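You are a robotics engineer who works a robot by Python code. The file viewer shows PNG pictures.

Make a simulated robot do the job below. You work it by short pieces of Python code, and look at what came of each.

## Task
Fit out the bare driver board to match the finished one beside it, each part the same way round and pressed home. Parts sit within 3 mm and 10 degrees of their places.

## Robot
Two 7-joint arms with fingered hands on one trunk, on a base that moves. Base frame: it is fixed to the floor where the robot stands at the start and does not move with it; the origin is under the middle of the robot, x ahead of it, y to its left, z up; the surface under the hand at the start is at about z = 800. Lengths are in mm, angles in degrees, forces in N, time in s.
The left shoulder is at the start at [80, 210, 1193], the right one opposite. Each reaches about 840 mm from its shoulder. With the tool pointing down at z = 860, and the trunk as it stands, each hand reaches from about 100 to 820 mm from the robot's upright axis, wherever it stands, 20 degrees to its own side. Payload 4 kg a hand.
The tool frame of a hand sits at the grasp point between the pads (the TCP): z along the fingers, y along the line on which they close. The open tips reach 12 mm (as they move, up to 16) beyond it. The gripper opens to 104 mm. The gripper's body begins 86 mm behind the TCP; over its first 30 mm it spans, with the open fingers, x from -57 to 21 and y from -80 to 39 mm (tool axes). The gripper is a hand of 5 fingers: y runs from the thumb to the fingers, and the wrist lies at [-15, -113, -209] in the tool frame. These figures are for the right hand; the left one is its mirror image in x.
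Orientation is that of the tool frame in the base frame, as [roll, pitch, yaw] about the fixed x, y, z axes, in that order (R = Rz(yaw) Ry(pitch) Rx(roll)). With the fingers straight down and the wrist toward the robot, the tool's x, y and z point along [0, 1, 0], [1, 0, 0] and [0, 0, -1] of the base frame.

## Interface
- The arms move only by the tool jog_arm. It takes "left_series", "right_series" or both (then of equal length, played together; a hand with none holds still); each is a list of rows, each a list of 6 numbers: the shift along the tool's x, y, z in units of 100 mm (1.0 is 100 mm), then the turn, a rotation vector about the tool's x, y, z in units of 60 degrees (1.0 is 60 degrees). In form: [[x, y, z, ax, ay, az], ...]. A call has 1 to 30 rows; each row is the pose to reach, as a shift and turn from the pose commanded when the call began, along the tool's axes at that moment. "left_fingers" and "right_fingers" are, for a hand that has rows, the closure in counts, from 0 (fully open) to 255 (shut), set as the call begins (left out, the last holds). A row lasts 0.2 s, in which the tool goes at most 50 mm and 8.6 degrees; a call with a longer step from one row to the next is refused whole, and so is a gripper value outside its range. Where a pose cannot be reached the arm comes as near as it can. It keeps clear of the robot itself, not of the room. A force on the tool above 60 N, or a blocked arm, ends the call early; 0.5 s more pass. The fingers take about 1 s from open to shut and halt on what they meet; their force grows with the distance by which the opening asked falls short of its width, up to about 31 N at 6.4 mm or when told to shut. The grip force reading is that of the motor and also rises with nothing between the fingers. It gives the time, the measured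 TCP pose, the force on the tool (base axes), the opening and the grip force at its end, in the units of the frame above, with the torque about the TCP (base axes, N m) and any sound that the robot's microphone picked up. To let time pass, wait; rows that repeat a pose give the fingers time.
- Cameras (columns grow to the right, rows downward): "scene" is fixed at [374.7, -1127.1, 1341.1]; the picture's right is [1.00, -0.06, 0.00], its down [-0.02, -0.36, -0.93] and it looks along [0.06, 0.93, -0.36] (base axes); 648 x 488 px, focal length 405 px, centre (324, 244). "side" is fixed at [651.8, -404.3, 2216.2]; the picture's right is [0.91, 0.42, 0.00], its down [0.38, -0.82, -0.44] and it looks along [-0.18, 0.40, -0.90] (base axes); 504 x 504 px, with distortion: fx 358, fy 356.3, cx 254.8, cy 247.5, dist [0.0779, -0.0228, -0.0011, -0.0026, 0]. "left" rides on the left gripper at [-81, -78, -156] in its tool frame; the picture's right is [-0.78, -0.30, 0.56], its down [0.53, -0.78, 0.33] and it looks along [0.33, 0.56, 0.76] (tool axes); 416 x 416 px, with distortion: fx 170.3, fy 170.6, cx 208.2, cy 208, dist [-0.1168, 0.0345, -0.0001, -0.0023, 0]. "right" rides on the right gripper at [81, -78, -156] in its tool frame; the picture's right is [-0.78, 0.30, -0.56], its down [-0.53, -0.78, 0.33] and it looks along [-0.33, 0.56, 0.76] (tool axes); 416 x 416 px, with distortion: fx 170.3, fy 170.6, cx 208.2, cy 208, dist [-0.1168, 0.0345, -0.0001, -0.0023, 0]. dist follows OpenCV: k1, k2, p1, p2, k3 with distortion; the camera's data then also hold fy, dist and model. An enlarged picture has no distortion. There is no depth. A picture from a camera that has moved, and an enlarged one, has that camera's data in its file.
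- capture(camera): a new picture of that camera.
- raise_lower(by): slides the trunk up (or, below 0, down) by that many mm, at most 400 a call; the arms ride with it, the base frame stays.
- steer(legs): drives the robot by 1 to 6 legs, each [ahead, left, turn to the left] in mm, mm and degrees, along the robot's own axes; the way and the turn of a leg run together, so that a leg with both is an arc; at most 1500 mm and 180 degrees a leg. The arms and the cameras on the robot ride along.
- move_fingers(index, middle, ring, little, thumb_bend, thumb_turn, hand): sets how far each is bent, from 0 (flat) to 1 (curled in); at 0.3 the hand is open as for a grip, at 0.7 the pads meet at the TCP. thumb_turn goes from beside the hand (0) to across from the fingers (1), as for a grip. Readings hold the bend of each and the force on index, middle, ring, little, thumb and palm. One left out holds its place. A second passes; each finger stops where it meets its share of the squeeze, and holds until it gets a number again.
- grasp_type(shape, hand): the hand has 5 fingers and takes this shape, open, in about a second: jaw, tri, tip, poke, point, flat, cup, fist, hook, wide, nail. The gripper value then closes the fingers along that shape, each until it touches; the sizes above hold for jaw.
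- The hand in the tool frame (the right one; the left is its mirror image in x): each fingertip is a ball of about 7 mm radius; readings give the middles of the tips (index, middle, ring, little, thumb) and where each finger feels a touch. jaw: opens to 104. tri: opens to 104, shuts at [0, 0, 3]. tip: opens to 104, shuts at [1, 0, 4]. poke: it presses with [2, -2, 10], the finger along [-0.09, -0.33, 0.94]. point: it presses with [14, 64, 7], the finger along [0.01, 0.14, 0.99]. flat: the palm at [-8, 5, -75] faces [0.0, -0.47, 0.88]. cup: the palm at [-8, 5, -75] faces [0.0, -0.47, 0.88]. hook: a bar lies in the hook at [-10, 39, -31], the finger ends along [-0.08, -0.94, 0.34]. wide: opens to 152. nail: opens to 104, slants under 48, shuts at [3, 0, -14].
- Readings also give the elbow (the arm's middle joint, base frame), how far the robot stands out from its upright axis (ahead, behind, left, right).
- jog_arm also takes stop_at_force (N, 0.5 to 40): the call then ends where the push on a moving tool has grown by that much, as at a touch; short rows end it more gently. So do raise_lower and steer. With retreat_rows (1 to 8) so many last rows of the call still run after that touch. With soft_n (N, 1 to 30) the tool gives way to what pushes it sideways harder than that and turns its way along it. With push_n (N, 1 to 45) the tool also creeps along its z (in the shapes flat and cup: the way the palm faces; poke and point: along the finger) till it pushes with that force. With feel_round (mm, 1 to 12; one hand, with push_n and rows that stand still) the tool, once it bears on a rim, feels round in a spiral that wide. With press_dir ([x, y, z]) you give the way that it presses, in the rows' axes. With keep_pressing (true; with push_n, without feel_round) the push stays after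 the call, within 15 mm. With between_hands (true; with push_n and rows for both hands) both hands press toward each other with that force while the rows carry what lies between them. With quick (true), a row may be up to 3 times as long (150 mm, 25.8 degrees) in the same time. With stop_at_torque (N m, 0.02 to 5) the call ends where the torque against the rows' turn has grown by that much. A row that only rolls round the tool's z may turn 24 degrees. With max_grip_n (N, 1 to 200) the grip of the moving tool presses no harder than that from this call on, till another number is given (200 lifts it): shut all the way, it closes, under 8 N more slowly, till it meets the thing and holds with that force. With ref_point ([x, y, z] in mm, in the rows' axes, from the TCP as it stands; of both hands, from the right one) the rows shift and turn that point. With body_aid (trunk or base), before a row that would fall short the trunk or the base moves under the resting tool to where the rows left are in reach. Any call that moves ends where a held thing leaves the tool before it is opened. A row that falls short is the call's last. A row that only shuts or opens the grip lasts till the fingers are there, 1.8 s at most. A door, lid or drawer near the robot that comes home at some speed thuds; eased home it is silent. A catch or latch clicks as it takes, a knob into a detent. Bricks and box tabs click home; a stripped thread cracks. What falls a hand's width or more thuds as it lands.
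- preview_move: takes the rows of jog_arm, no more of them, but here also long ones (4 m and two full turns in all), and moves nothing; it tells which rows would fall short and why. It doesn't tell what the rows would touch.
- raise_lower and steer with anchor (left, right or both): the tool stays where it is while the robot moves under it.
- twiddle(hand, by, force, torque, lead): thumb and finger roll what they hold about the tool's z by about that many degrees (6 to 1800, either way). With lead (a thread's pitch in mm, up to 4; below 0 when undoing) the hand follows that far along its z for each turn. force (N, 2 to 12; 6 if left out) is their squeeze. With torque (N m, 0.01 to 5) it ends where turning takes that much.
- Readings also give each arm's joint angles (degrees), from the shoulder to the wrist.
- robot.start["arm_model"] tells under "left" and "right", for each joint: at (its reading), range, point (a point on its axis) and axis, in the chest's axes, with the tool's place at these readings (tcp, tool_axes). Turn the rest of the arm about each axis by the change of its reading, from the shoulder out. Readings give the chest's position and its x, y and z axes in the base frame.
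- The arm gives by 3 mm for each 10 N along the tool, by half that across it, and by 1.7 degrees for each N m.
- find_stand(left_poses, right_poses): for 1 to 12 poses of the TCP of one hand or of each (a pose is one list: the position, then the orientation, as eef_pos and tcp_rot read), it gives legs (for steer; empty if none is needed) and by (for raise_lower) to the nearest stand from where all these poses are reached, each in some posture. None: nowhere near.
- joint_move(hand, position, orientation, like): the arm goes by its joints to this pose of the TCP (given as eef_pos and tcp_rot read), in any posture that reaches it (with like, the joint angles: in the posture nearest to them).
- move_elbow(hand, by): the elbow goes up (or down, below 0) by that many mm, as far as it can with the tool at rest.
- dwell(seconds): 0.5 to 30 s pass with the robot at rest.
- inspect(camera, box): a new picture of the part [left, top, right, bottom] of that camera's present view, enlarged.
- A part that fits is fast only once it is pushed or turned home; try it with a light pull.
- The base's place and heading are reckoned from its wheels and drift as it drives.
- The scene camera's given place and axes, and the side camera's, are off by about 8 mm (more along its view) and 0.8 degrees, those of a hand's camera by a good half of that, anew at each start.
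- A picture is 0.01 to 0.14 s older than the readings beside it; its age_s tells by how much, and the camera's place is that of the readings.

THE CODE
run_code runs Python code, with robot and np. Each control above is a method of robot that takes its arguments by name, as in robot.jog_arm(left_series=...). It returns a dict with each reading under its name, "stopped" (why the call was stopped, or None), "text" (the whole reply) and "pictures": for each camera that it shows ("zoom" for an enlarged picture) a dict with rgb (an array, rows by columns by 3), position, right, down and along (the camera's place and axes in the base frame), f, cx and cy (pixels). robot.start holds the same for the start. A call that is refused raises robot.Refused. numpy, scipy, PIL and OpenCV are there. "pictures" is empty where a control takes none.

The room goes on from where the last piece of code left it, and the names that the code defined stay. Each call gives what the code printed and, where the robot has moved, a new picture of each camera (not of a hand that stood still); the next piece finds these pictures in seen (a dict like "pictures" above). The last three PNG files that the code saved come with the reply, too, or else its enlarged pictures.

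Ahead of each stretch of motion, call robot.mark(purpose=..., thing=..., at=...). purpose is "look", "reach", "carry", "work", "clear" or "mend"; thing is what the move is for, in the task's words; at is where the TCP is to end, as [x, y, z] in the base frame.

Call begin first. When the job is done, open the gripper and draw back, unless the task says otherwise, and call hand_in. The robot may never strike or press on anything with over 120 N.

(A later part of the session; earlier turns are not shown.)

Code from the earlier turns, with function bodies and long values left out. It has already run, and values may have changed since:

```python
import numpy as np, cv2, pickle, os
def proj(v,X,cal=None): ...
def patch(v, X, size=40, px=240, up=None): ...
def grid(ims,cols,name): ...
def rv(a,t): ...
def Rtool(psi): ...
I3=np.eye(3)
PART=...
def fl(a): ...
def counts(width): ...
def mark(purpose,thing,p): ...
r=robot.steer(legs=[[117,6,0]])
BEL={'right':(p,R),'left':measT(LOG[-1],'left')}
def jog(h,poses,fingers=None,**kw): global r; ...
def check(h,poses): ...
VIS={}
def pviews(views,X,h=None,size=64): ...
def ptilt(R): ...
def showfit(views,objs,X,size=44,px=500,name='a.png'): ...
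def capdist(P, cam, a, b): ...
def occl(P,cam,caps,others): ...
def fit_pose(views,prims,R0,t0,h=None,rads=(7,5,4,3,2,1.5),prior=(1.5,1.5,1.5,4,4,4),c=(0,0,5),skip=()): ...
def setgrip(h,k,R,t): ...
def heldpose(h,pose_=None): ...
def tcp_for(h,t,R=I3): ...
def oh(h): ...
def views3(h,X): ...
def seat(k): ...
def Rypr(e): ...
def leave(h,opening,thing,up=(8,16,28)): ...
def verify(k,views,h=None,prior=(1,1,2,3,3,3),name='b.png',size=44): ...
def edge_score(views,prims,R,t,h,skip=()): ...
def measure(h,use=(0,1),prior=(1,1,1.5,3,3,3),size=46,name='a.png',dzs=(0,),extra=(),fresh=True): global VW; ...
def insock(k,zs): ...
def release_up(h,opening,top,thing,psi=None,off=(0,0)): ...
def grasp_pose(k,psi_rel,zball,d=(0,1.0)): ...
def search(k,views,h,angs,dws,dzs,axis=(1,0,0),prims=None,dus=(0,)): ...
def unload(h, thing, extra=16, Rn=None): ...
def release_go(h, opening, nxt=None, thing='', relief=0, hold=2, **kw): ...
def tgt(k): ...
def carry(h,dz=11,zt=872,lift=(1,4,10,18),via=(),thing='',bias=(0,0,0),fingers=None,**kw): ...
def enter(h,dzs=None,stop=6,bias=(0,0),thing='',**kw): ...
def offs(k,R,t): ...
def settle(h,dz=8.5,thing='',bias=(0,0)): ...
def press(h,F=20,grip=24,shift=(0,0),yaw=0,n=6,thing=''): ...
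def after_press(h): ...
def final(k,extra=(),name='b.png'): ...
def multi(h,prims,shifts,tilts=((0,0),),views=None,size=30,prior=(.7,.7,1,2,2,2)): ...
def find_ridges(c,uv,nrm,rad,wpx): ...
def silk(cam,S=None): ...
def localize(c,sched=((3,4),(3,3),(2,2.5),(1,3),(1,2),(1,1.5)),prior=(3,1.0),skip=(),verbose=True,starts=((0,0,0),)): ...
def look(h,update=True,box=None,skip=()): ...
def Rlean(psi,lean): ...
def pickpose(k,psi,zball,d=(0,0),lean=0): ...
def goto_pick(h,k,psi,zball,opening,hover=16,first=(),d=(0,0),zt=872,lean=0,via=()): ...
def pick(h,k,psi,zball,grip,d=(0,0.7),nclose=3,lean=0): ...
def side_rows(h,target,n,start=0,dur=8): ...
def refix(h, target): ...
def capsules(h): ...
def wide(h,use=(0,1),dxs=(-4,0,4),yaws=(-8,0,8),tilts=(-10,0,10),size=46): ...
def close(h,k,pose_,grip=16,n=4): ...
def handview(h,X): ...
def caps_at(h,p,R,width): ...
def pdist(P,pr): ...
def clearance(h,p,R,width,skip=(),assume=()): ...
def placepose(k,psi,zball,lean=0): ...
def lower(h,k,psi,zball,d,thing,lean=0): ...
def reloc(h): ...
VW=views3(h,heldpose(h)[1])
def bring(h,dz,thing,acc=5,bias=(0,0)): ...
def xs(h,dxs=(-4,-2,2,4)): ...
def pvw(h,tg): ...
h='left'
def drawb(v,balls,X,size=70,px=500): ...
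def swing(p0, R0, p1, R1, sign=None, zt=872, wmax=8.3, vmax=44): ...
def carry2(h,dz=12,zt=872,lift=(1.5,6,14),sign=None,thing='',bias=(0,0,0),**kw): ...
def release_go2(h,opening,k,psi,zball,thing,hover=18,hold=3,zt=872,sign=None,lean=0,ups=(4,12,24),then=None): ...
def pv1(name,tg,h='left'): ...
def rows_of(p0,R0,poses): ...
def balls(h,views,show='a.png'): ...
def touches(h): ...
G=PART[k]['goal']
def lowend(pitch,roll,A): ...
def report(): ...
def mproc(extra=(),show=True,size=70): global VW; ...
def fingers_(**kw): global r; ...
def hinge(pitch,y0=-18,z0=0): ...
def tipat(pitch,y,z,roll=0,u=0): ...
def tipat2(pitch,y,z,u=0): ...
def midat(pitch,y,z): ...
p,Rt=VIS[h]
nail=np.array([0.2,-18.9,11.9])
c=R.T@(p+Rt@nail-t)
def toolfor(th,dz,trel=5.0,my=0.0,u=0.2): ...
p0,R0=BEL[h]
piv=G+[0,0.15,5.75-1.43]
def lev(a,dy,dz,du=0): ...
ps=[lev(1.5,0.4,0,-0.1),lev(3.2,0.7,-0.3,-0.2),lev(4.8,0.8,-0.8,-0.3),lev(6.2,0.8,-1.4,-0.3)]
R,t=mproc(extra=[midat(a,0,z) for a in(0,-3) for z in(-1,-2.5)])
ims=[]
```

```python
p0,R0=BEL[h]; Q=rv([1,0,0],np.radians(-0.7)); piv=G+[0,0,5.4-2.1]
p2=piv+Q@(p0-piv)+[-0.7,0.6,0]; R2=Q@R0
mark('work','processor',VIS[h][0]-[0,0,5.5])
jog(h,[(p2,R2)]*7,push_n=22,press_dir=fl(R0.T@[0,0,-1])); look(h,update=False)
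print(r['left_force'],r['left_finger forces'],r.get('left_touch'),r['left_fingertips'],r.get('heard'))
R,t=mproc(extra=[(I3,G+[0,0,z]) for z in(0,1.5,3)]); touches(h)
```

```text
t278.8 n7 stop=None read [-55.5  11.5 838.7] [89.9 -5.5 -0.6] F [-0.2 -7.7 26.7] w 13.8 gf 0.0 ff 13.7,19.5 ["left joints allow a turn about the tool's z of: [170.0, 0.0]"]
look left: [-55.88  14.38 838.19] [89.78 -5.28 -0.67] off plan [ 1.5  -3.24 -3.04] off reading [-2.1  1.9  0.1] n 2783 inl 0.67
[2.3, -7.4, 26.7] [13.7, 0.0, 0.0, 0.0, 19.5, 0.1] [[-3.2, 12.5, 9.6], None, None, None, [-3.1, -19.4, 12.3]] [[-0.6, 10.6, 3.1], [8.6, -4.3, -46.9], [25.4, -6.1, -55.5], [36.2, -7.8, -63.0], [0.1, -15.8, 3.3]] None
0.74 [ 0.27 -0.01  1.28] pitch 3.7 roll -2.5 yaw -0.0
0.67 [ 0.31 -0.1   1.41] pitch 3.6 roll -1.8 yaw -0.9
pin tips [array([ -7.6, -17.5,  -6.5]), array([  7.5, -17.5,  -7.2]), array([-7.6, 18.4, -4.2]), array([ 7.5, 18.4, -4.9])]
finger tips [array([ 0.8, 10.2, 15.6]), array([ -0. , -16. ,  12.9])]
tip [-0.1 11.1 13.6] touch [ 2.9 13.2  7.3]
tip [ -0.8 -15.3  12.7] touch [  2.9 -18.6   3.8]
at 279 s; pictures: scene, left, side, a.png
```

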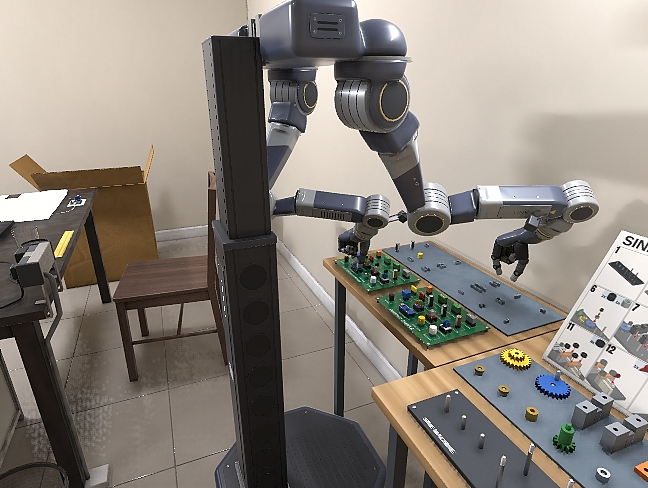

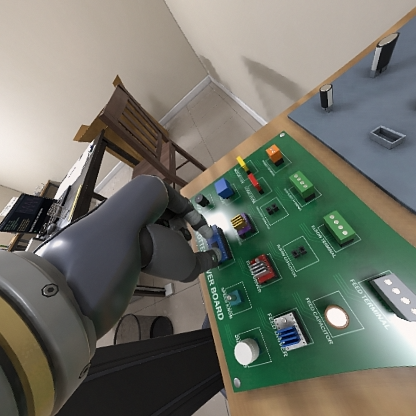

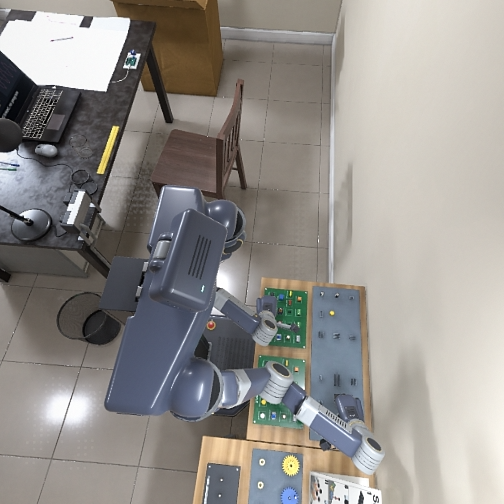

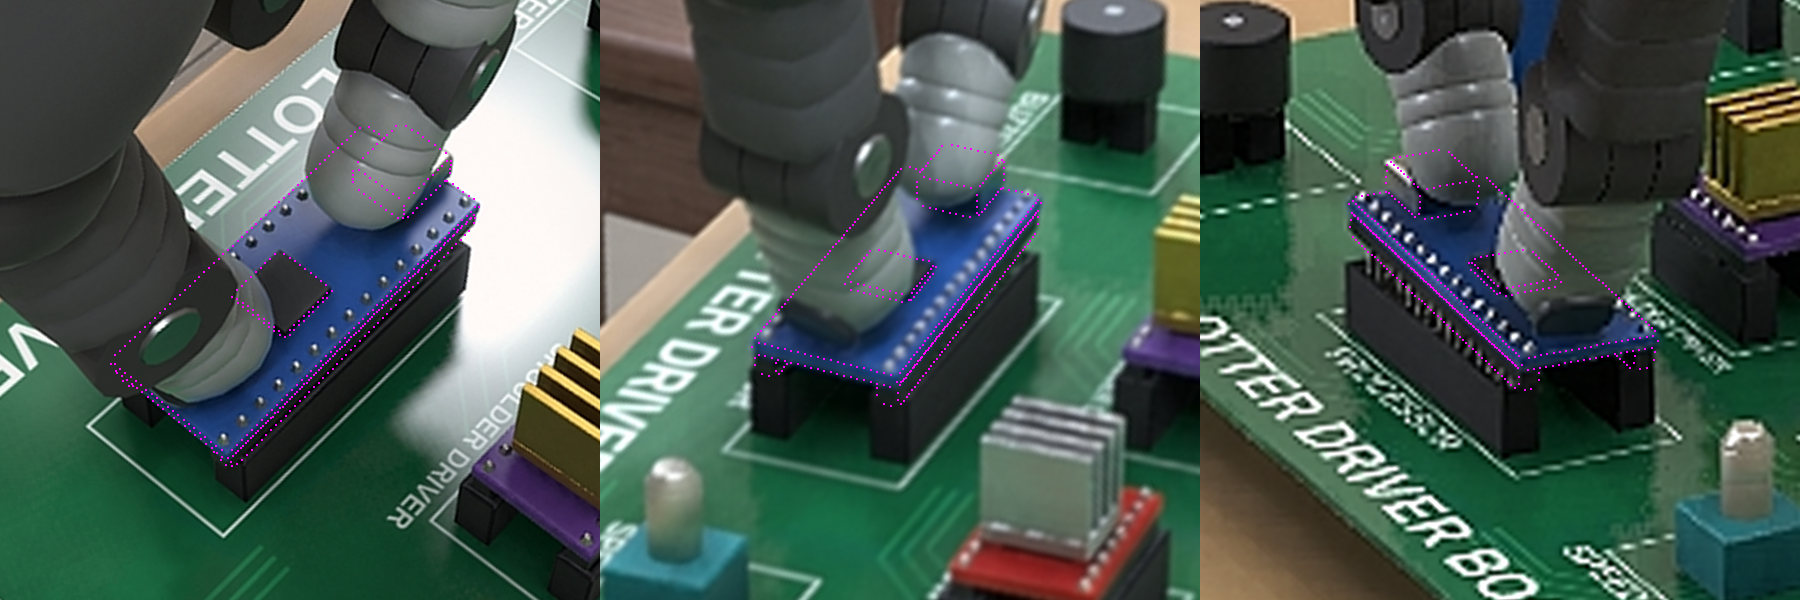

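```python
p0,R0=BEL[h]; F=26.7
p0=np.r_[p0[:2],VIS[h][0][2]-0.47*F]; BEL[h]=(p0,R0); piv=p0+R0@[0,0,11]
def adj(f):
    Q=rv([0,1,0],np.radians(-2.5*f))@rv([1,0,0],np.radians(-4.5*f)); return piv+Q@(p0-piv)+np.array([-1.0,-0.8,0])*f,Q@R0
ps=[adj(f) for f in(0.35,0.7,1)]+[adj(1)]*7
print((ps[-1][0]-p0).round(2))
mark('work','processor',G+[0,0,14.5])
jog(h,ps,push_n=24,max_grip_n=24,fingers=255,press_dir=fl(R0.T@[0,0,-1])); look(h,update=False)
print(r['left_force'],r['left_finger forces'],r.get('left_touch'),r['left_fingertips'],r.get('heard'))
R,t=mproc(extra=[(I3,G+[0,0,z]) for z in(0,1.5,3)]); touches(h)
```

```text
[-1.48  0.06  0.04]
t281.4 n10 stop=None read [-58.2  11.9 837.2] [90.  -0.1 -3. ] F [ 2. -9. 25.] w 0.0 gf 24.3 ff 0.1,25.2 ["left joints allow a turn about the tool's z of: [160.0, 0.0]", 'heard: snap']
look left: [-56.8   13.78 836.42] [89.83 -0.1  -3.27] off plan [ 2.06 -3.91 10.73] off reading [-0.3  0.9 -0.2] n 2846 inl 0.67
[4.8, -7.9, 25.0] [0.1, 0.1, 0.0, 0.1, 25.2, 0.1] [None, None, None, None, [0.8, -18.0, 13.3]] [[-2.2, 2.1, 4.4], [9.2, -3.9, -49.6], [24.1, -6.5, -56.3], [35.8, -8.1, -64.2], [0.4, -13.2, 4.7]] snap
0.7 [ 0.15  0.27 -0.46] pitch 1.1 roll 0.2 yaw -0.1
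0.7 [ 0.15  0.27 -0.46] pitch 1.1 roll 0.2 yaw -0.1
pin tips [array([ -7.4, -17.6,  -7.8]), array([  7.7, -17.6,  -7.8]), array([-7.3, 18.4, -7.1]), array([ 7.8, 18.4, -7.1])]
finger tips [array([ 1.7,  0.9, 11.7]), array([ -1. , -14.4,  11.2])]
tip [ 1.5  0.8 12.1] touch None
tip [ -1.  -14.5  11.9] touch [ -1.  -19.4   3.4]
at 301 s; pictures: scene, left, side, a.png
```

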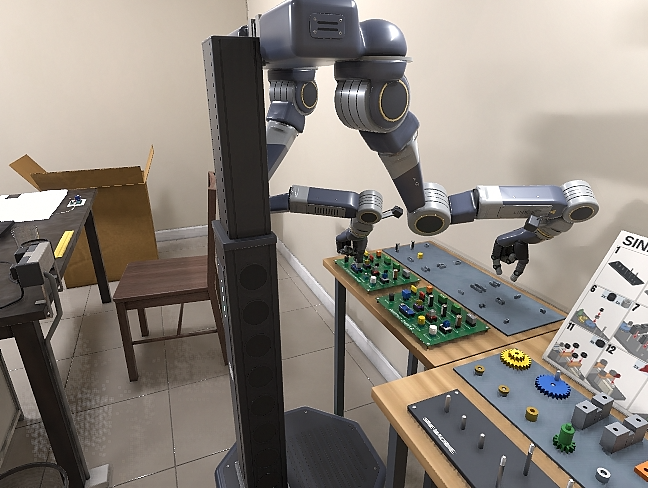

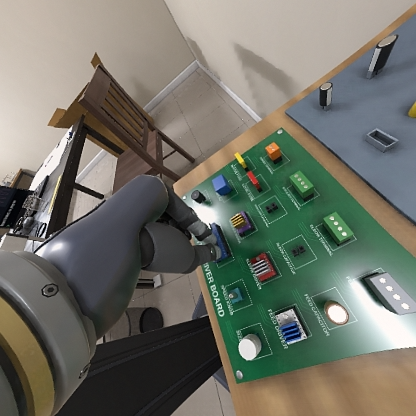

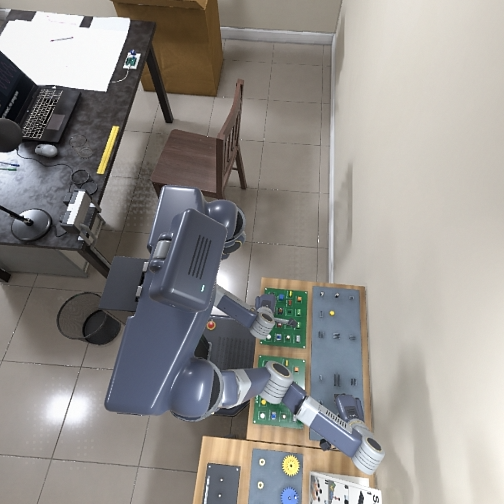

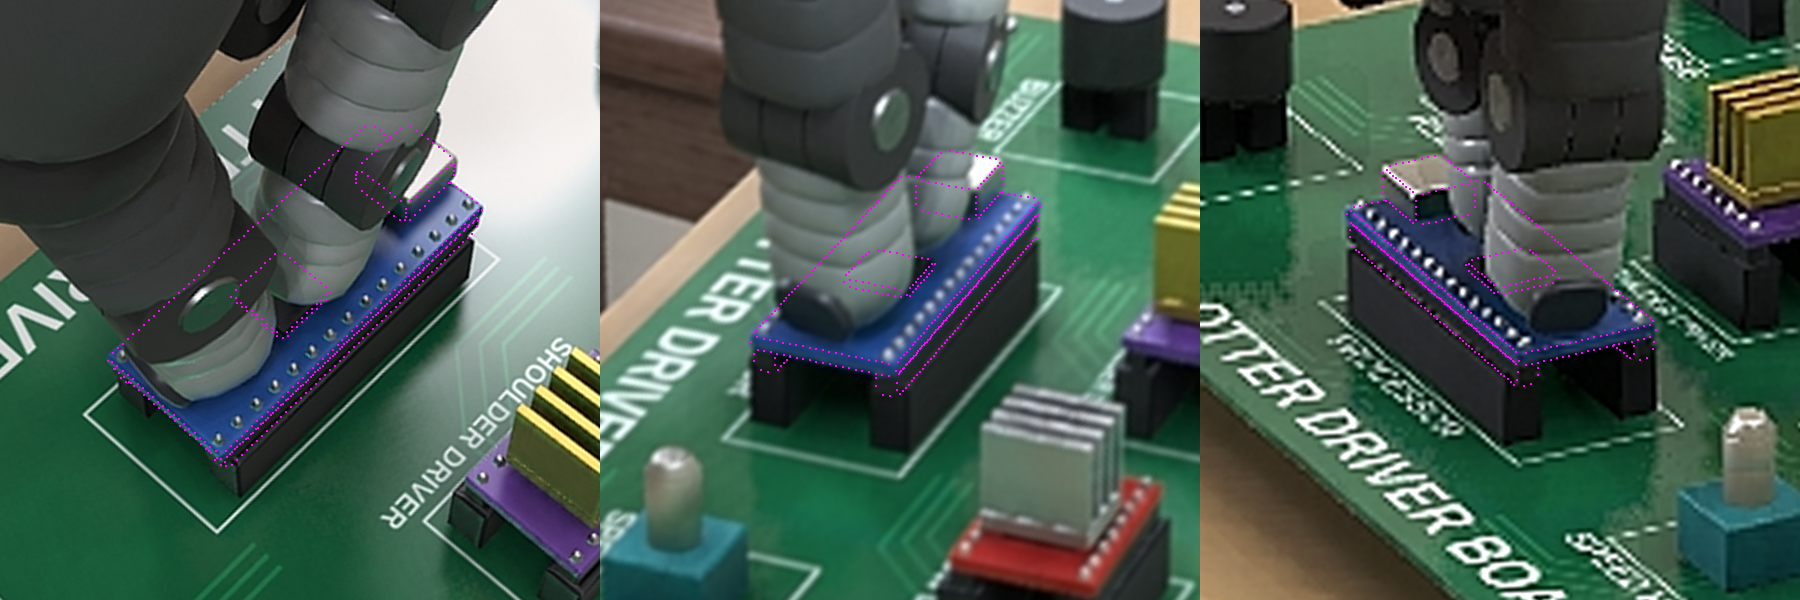

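```python
seat('proc')
for kk in('cap1','cap2','k_y'): print(kk,PART[kk]['t'].round(2),PART[kk]['a'],PART[kk]['goal'],PART[kk]['state'],PART[kk].get('full',PART[kk]['prims']))
for psi in(-75,-60,-45,-30,-15,0,15,30,45):
    for kk in('cap1','cap2'):
        p,R=placepose(kk,psi,9); print(kk,psi,clearance(h,p,R,24,skip=(kk,),assume=('cap1',) if kk=='cap2' else ()),end=' | ')
    print()
```

```text
cap1 [145.  105.  814.3] 90 [ 18.   20.  820.5] mat [('cyl', 0, 0, 0, 22.5, 12.8), ('box', -6.1, 0, 0.3, 22.0, 0.7, 5.8)]
cap2 [205.  105.  814.3] 0 [ 18.  -32.  820.5] mat [('cyl', 0, 0, 0, 22.5, 12.8), ('box', -6.1, 0, 0.3, 22.0, 0.7, 5.8)]
k_y [186.67  31.69 805.9 ] 0 [-56.  -45.  820.4] mat [('cyl', 0, 0, 0, 10.7, 15.6), ('cyl', 0, 0, 10.7, 15.4, 15.2)]
cap1 -75 [(np.float64(-1.9), 'fuse_r', (np.float64(18.0), np.float64(56.0))), (np.float64(4.5), 'sock', (np.float64(18.0), np.float64(56.0))), (np.float64(16.2), 'd_p', (np.float64(-18.0), np.float64(20.0)))] | cap2 -75 [(np.float64(8.5), 'cap1@goal', (np.float64(18.0), np.float64(20.0))), (np.float64(10.2), 'cap3', (np.float64(18.0), np.float64(-84.0))), (np.float64(16.2), 'd_r', (np.float64(-18.0), np.float64(-32.0)))] | 
cap1 -60 [(np.float64(2.8), 'fuse_r', (np.float64(18.0), np.float64(56.0))), (np.float64(7.2), 'sock', (np.float64(18.0), np.float64(56.0))), (np.float64(11.4), 'd_p', (np.float64(-18.0), np.float64(20.0)))] | cap2 -60 [(np.float64(11.4), 'd_r', (np.float64(-18.0), np.float64(-32.0))), (np.float64(11.4), 'tg2', (np.float64(55.0), np.float64(-32.0))), (np.float64(11.7), 'cap1@goal', (np.float64(18.0), np.float64(20.0)))] | 
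cap1 -45 [(np.float64(5.7), 'tg1', (np.float64(55.0), np.float64(20.0))), (np.float64(7.0), 'd_p', (np.float64(-18.0), np.float64(20.0))), (np.float64(8.2), 'fuse_r', (np.float64(18.0), np.float64(56.0)))] | cap2 -45 [(np.float64(5.7), 'tg2', (np.float64(55.0), np.float64(-32.0))), (np.float64(7.0), 'd_r', (np.float64(-18.0), np.float64(-32.0))), (np.float64(8.2), 'sock', (np.float64(-18.0), np.float64(-32.0)))] | 
cap1 -30 [(np.float64(2.5), 'tg1', (np.float64(55.0), np.float64(20.0))), (np.float64(4.0), 'd_p', (np.float64(-18.0), np.float64(20.0))), (np.float64(4.4), 'hs_g', (np.float64(-18.0), np.float64(18.0)))] | cap2 -30 [(np.float64(2.5), 'tg2', (np.float64(55.0), np.float64(-32.0))), (np.float64(4.0), 'd_r', (np.float64(-18.0), np.float64(-32.0))), (np.float64(4.4), 'hs_s', (np.float64(-18.0), np.float64(-34.0)))] | 
cap1 -15 [(np.float64(-0.4), 'hs_g', (np.float64(-18.0), np.float64(18.0))), (np.float64(0.9), 'tg1', (np.float64(55.0), np.float64(20.0))), (np.float64(2.3), 'd_p', (np.float64(-18.0), np.float64(20.0)))] | cap2 -15 [(np.float64(-0.4), 'hs_s', (np.float64(-18.0), np.float64(-34.0))), (np.float64(0.9), 'tg2', (np.float64(55.0), np.float64(-32.0))), (np.float64(2.3), 'd_r', (np.float64(-18.0), np.float64(-32.0)))] | 
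cap1 0 [(np.float64(-1.8), 'hs_g', (np.float64(-18.0), np.float64(18.0))), (np.float64(0.2), 'tg1', (np.float64(55.0), np.float64(20.0))), (np.float64(1.7), 'd_p', (np.float64(-18.0), np.float64(20.0)))] | cap2 0 [(np.float64(-1.8), 'hs_s', (np.float64(-18.0), np.float64(-34.0))), (np.float64(0.2), 'tg2', (np.float64(55.0), np.float64(-32.0))), (np.float64(1.7), 'd_r', (np.float64(-18.0), np.float64(-32.0)))] | 
cap1 15 [(np.float64(-1.0), 'hs_g', (np.float64(-18.0), np.float64(18.0))), (np.float64(0.9), 'tg1', (np.float64(55.0), np.float64(20.0))), (np.float64(2.3), 'd_p', (np.float64(-18.0), np.float64(20.0)))] | cap2 15 [(np.float64(-1.0), 'hs_s', (np.float64(-18.0), np.float64(-34.0))), (np.float64(0.9), 'tg2', (np.float64(55.0), np.float64(-32.0))), (np.float64(2.3), 'd_r', (np.float64(-18.0), np.float64(-32.0)))] | 
cap1 30 [(np.float64(2.4), 'hs_g', (np.float64(-18.0), np.float64(18.0))), (np.float64(2.5), 'tg1', (np.float64(55.0), np.float64(20.0))), (np.float64(4.0), 'd_p', (np.float64(-18.0), np.float64(20.0)))] | cap2 30 [(np.float64(2.4), 'hs_s', (np.float64(-18.0), np.float64(-34.0))), (np.float64(2.5), 'tg2', (np.float64(55.0), np.float64(-32.0))), (np.float64(4.0), 'd_r', (np.float64(-18.0), np.float64(-32.0)))] | 
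cap1 45 [(np.float64(5.7), 'tg1', (np.float64(55.0), np.float64(20.0))), (np.float64(6.8), 'hs_g', (np.float64(-18.0), np.float64(18.0))), (np.float64(7.0), 'd_p', (np.float64(-18.0), np.float64(20.0)))] | cap2 45 [(np.float64(5.7), 'tg2', (np.float64(55.0), np.float64(-32.0))), (np.float64(6.8), 'hs_s', (np.float64(-18.0), np.float64(-34.0))), (np.float64(7.0), 'd_r', (np.float64(-18.0), np.float64(-32.0)))] |
at 301 s; pictures: none, as the robot has not moved
```

```python
unload(h,'processor',extra=12)
k='cap1'; p,R=BEL[h]; pg,Rg=pickpose(k,45,9,(0,0))
ps=swing(p,R,pg+[0,0,25],Rg,None,874); check(h,ps)
t=robot.preview_move(left_series=rows_of(*BEL[h],ps[3::3]+[ps[-1],pickpose(k,45,9),(np.r_[pg[:2],874],Rg),(np.array([80,60,874.]),Rtool(0)),placepose(k,-45,9)]))['text'].split('\n')[0]; print(t)
mark('reach','black capacitor (shoulder)',ps[-1][0]); jog(h,ps,fingers=counts(26)); look(h)
P=PART[k]; VW=views3(h,P['t']+[0,0,10])
R,t,inl,sd=fit_pose(pviews(VW,P['t']+[0,0,10],None,70),P['full'],P['R'],P['t'],h,prior=(1,1,1,3,3,4),skip=(k,),rads=(5,4,3,2,1.5)); print((t-P['t']).round(2),ptilt(R).round(2),inl,sd.round(2))
showfit(VW,[(P['full'],R,t)],t+[0,0,12],50,500)
vs=final('proc')
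```

```text
t303.4 n3 stop=None read [-60.2  16.4 852.6] [90.1 -1.1 -2.5] F [-0.3  0.2  0. ] w 0.0 gf 23.8 ff 0.1,0.0 ["left joints allow a turn about the tool's z of: [160.0, 0.0]"]
every row is in reach
t306.7 n10 stop=None read [143.3 104.4 855.4] [44.9 -0.1  0.3] F [-0.4 -0.5 -0.2] w 24.3 gf 0.1 ff 0.1,0.0 ["left joints allow a turn about the tool's z of: [250.0, -60.0]"]
look left: [145.48 105.05 854.76] [44.71 -0.04  0.04] off plan [0.48 0.05 3.06] off reading [ 0.5 -0.3 -0. ] n 1101 inl 0.65
[0.1  0.4  0.23] [89.35  2.13 -0.15] 0.7337423312883435 [0.03 0.07 0.09 0.26 0.13 0.29]
proc: moved [-0.1   0.61 -0.48] yaw,tilt [-0.2   0.36  0.38] inl 0.86 sd [0.03 0.06 0.03 0.1  0.25 0.11]
at 307 s; pictures: scene, left, side, a.png, b.png
```

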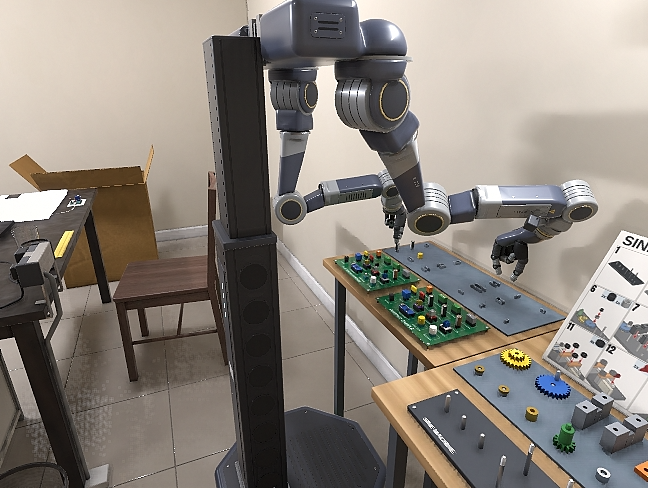

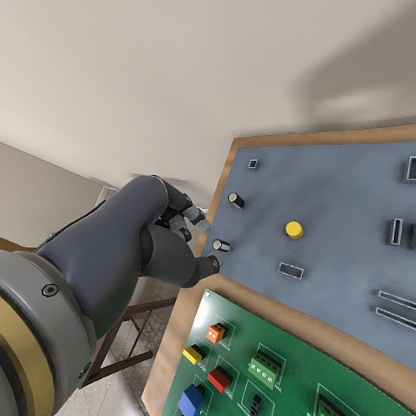

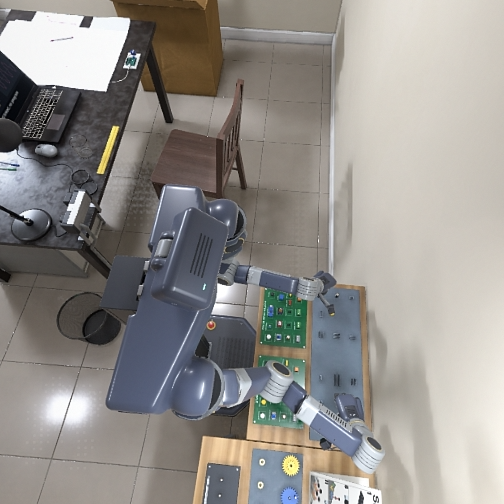

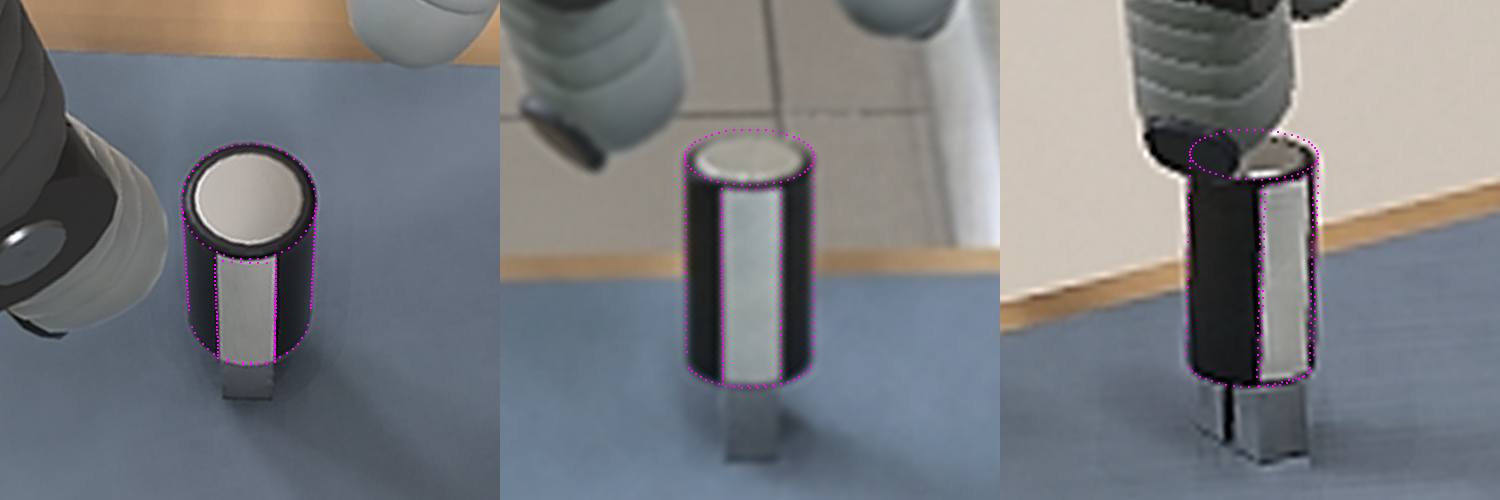

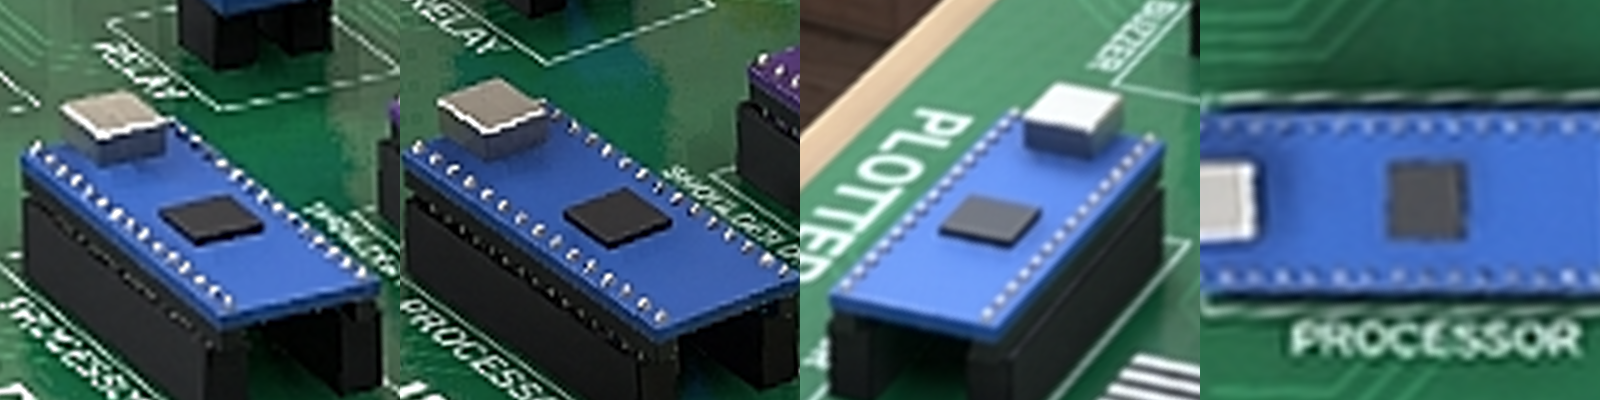

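```python
PART[k]['t']=PART[k]['t']+[0.1,0.2,0]
th='black capacitor (shoulder)'
pg,Rg=lower(h,k,45,9,(0,0.5),th)
```

```text
t308.0 n5 stop=None read [144.5 105.4 825.6] [45.1 -0.1  0.3] F [-0.2 -0.5  0. ] w 24.3 gf 0.0 ff 0.1,0.1 ["left joints allow a turn about the tool's z of: [240.0, -80.0]"]
look left: [145.38 105.02 825.85] [44.78 -0.06  0.02] off plan [-0.07 -0.54 -0.85] off reading [-0.8 -1.3  0.9] n 929 inl 0.65
part in tool [ 0.33 -0.08 11.55] [-1.2, 20.2, 5.4] [-0.2, -20.8, 3.4]
at 308 s; pictures: scene, left, side, 4958_zoom.png, 4959_zoom.png, 4960_zoom.png
```

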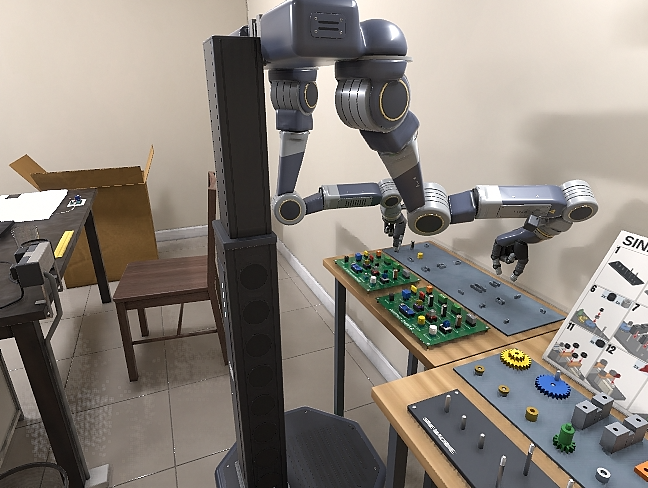

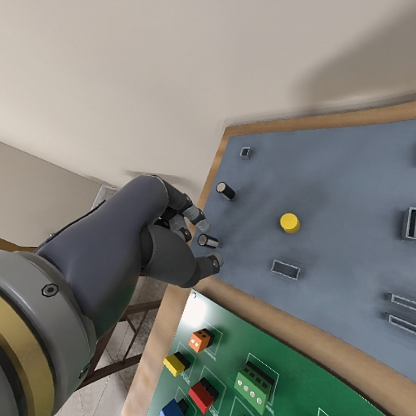

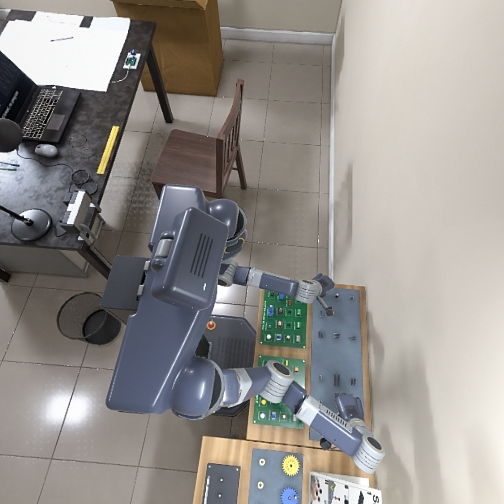

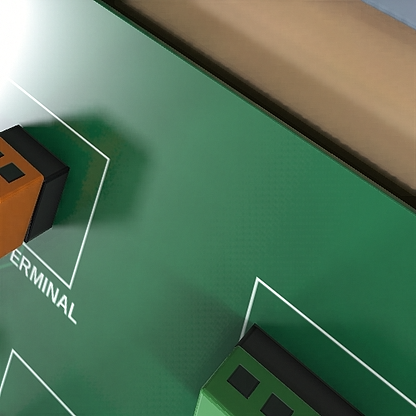

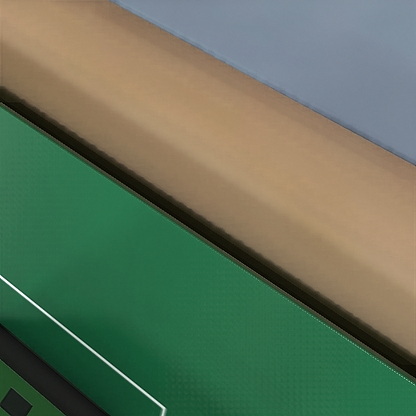

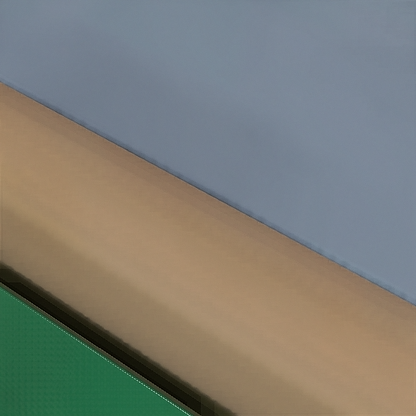

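```python
close(h,k,(pg,Rg),13)
CP=(1.5,1.5,1.5,3,3,4)
R,t=measure(h,use=(0,1,2),prior=CP,size=60)
```

```text
t309.3 n4 stop=None read [144.4 105.4 827.3] [45.5 -0.   0.3] F [-0.2  1.1  0.8] w 10.8 gf 13.2 ff 11.0,11.0 ["left joints allow a turn about the tool's z of: [240.0, -80.0]"]
look left: [145.46 105.74 826.79] [45.29 -0.02  0.07] off plan [0.   0.19 0.09] off reading [-0.6 -0.7  0.1] n 933 inl 0.62
[-1.5, 9.2, 2.8] [0.1, -13.1, 2.3] [[-0.7, 4.9, 3.0], None, None, None, [-0.9, -6.9, 3.2]]
cap1: off goal [127.18  84.72  -4.78] yaw,tilt [86.36  1.8   0.21] score 0.81 inl 0.76 in tool [-0.54 -0.93 11.07] change [-0.4  -0.29 -1.42]
at 309 s; pictures: scene, left, side, a.png
```

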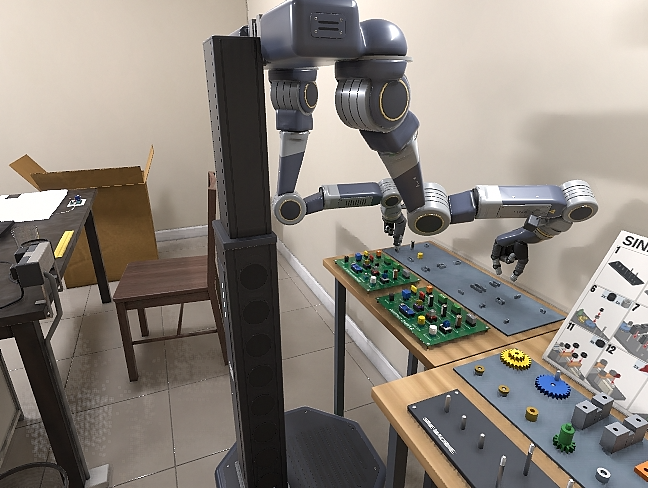

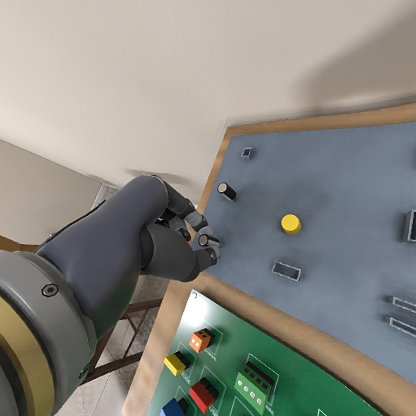

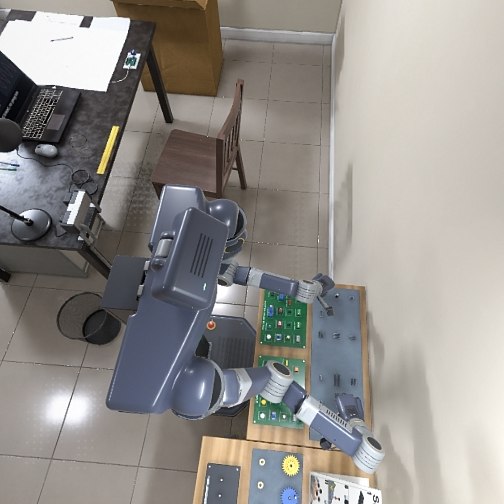

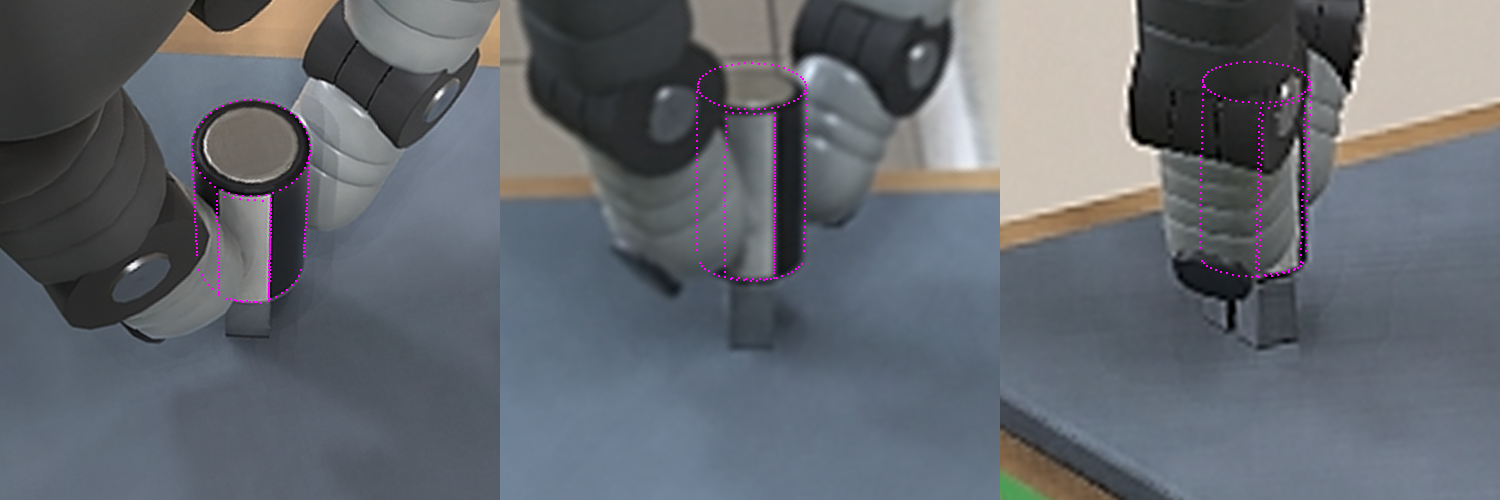

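```python
carry2(h,13,zt=876,lift=(1,6,14),sign=-1,thing=th)
R,t=measure(h,use=(0,1,2),prior=CP,size=60,extra=xs(h))
```

```text
t313.0 n16 stop=None read [ 18.5  17.2 845.5] [-40.5   0.9  -1.4] F [-0.1  0.7 -0.3] w 10.2 gf 12.6 ff 11.3,11.4 ["left joints allow a turn about the tool's z of: [80.0, -20.0]"]
look left: [ 19.7   18.62 844.75] [-40.72   1.11  -1.56] off plan [ 0.31 -1.23  0.22] off reading [-0.5  0.4 -0.2] n 3945 inl 0.67
[-1.9, 10.1, 2.8] [-2.1, -12.0, 2.9]
cap1: off goal [-0.3  -2.55 12.65] yaw,tilt [ 2.19 -1.62  1.76] score 0.70 inl 0.61 in tool [-1.87 -0.52 11.66] change [-1.34  0.4   0.59]
at 313 s; pictures: scene, left, side, a.png
```

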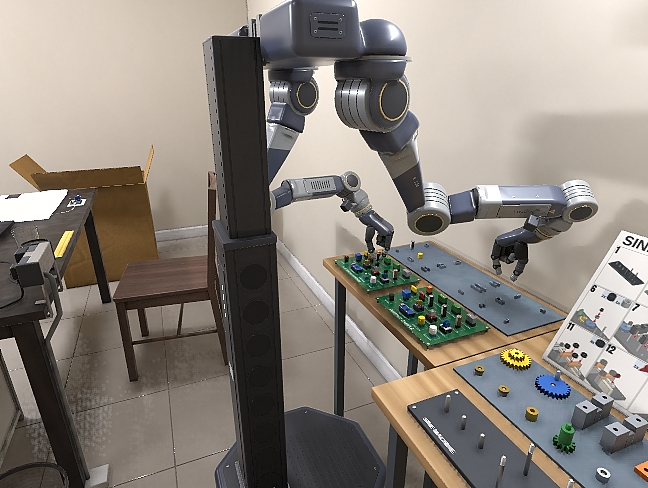

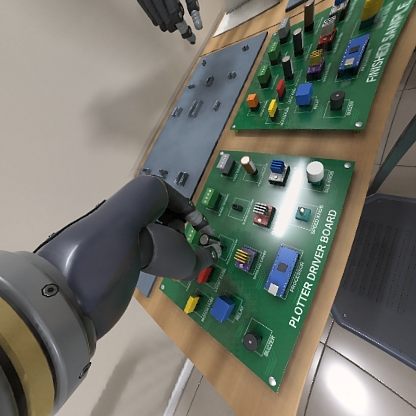

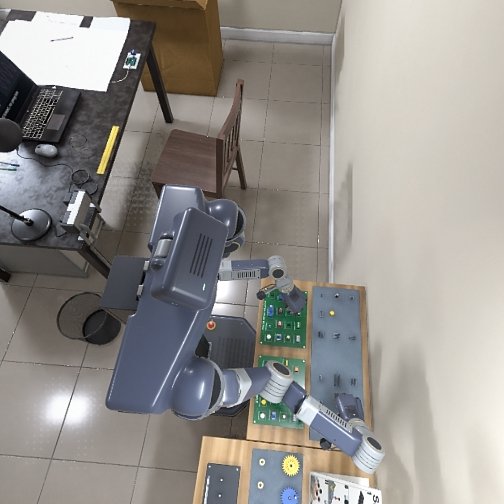

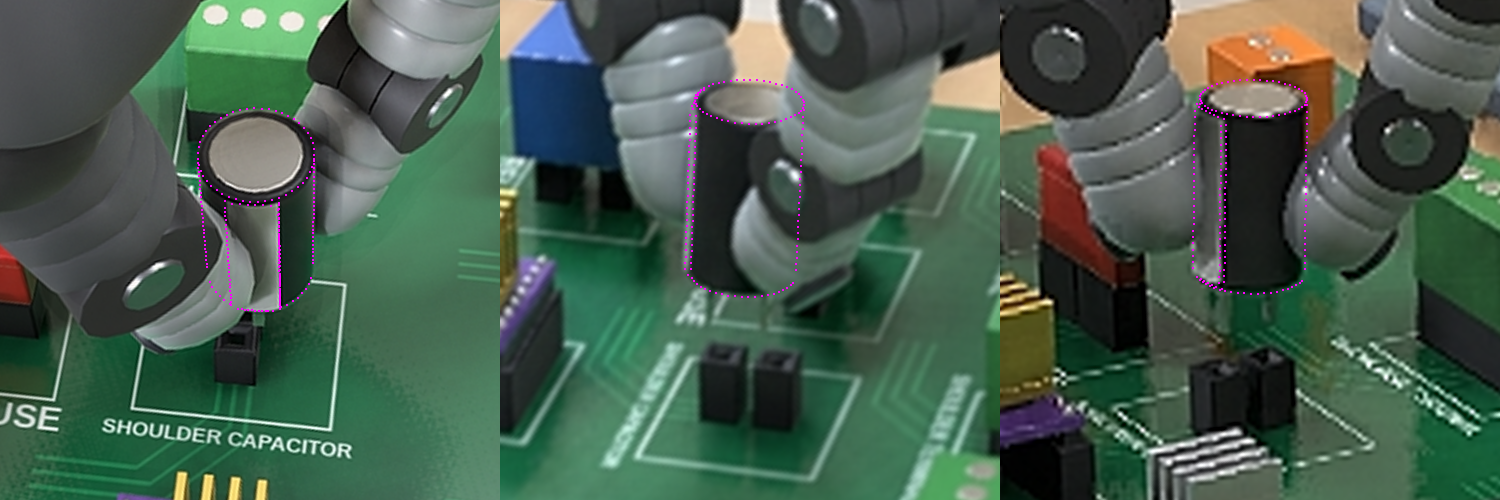

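```python
settle(h,8.7,th)
R,t=measure(h,use=(0,1,2),prior=CP,size=60,extra=xs(h,(-2,2)))
ims=[]
for v in VW:
    pv_=patch(v,PART[k]['goal']+[0,0,4],24,500); im=pv_['rgb'].copy()
    for sx in(-1,1):
        for z in(-7,0):
            uv=proj(pv_,t+R@[sx*3.5,0,z]); cv2.circle(im,tuple(int(a) for a in uv),2,(255,0,255),-1)
        uv=proj(pv_,PART[k]['goal']+[sx*3.5,0,0]); cv2.circle(im,tuple(int(a) for a in uv),2,(0,255,255),-1)
    ims.append(im)
grid(ims,3,'b.png')
```

```text
t313.7 n2 stop=None read [ 19.7  19.8 841.8] [-42.8   1.    0.9] F [-1.  -0.9 -0.1] w 10.2 gf 13.0 ff 11.5,11.3 ["left joints allow a turn about the tool's z of: [90.0, -20.0]"]
look left: [ 19.83  21.64 841.11] [-42.89   1.14   0.77] off plan [0.16 0.86 0.23] off reading [-1.6  0.8 -0.1] n 3671 inl 0.67
cap1: off goal [0.23 0.95 8.88] yaw,tilt [ 0.41  0.16 -0.  ] score 0.69 inl 0.63 in tool [-1.76 -0.47 11.72] change [0.12 0.06 0.06]
at 314 s; pictures: scene, left, side, a.png, b.png
```

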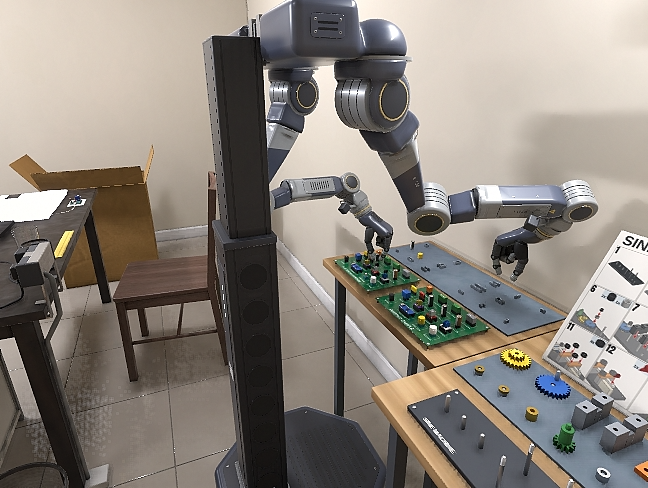

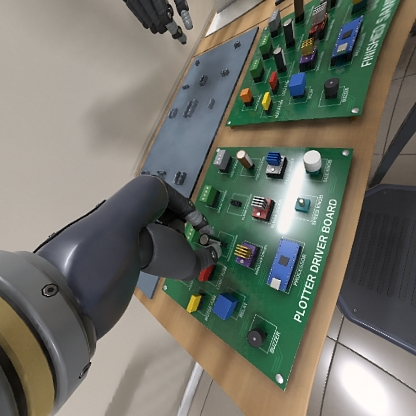

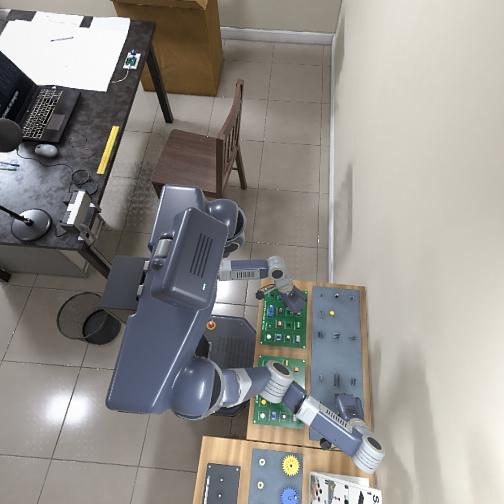

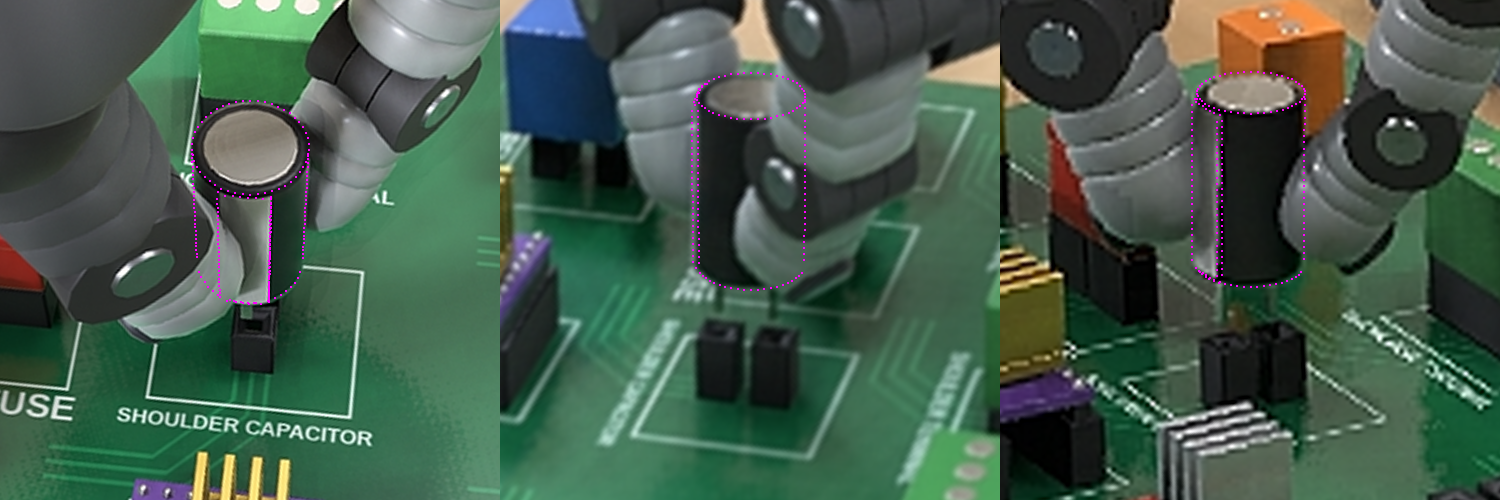

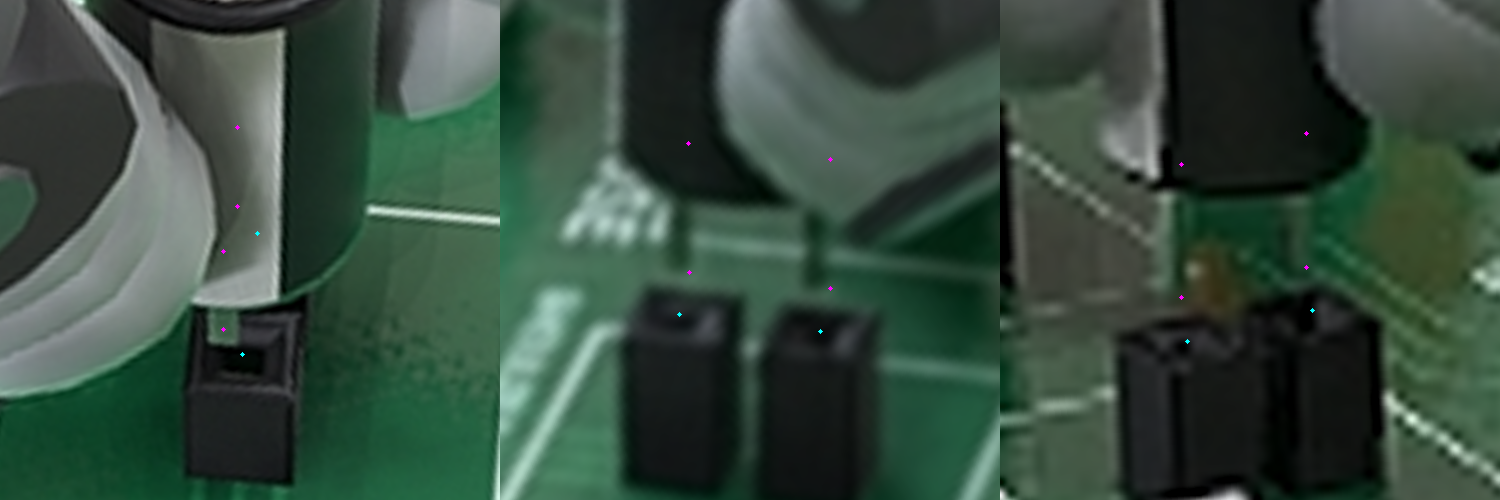

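```python
enter(h,dzs=[8.3,7.4,6,4.5,3.7],stop=5,bias=(0.5,0.1),thing=th)
R,t=measure(h,use=(0,1,2),prior=CP,size=60,extra=insock(k,(4,5,6)))
```

```text
t314.9 n5 stop=None read [ 19.4  18.8 839.2] [-43.2   0.4   1.1] F [ 0.1 -0.   3.7] w 10.3 gf 13.3 ff 12.0,12.3 ["left joints allow a turn about the tool's z of: [90.0, -20.0]"]
look left: [ 20.23  20.5  837.09] [-43.41   0.68   0.91] off plan [ 0.12 -0.32  1.16] off reading [-0.9  0.7 -1.5] n 3715 inl 0.65
cap1: off goal [ 0.87 -0.08  5.39] yaw,tilt [-0.53  0.67 -1.3 ] score 0.68 inl 0.59 in tool [-1.53 -0.46 11.18] change [ 0.22  0.01 -0.53]
at 315 s; pictures: scene, left, side, a.png
```

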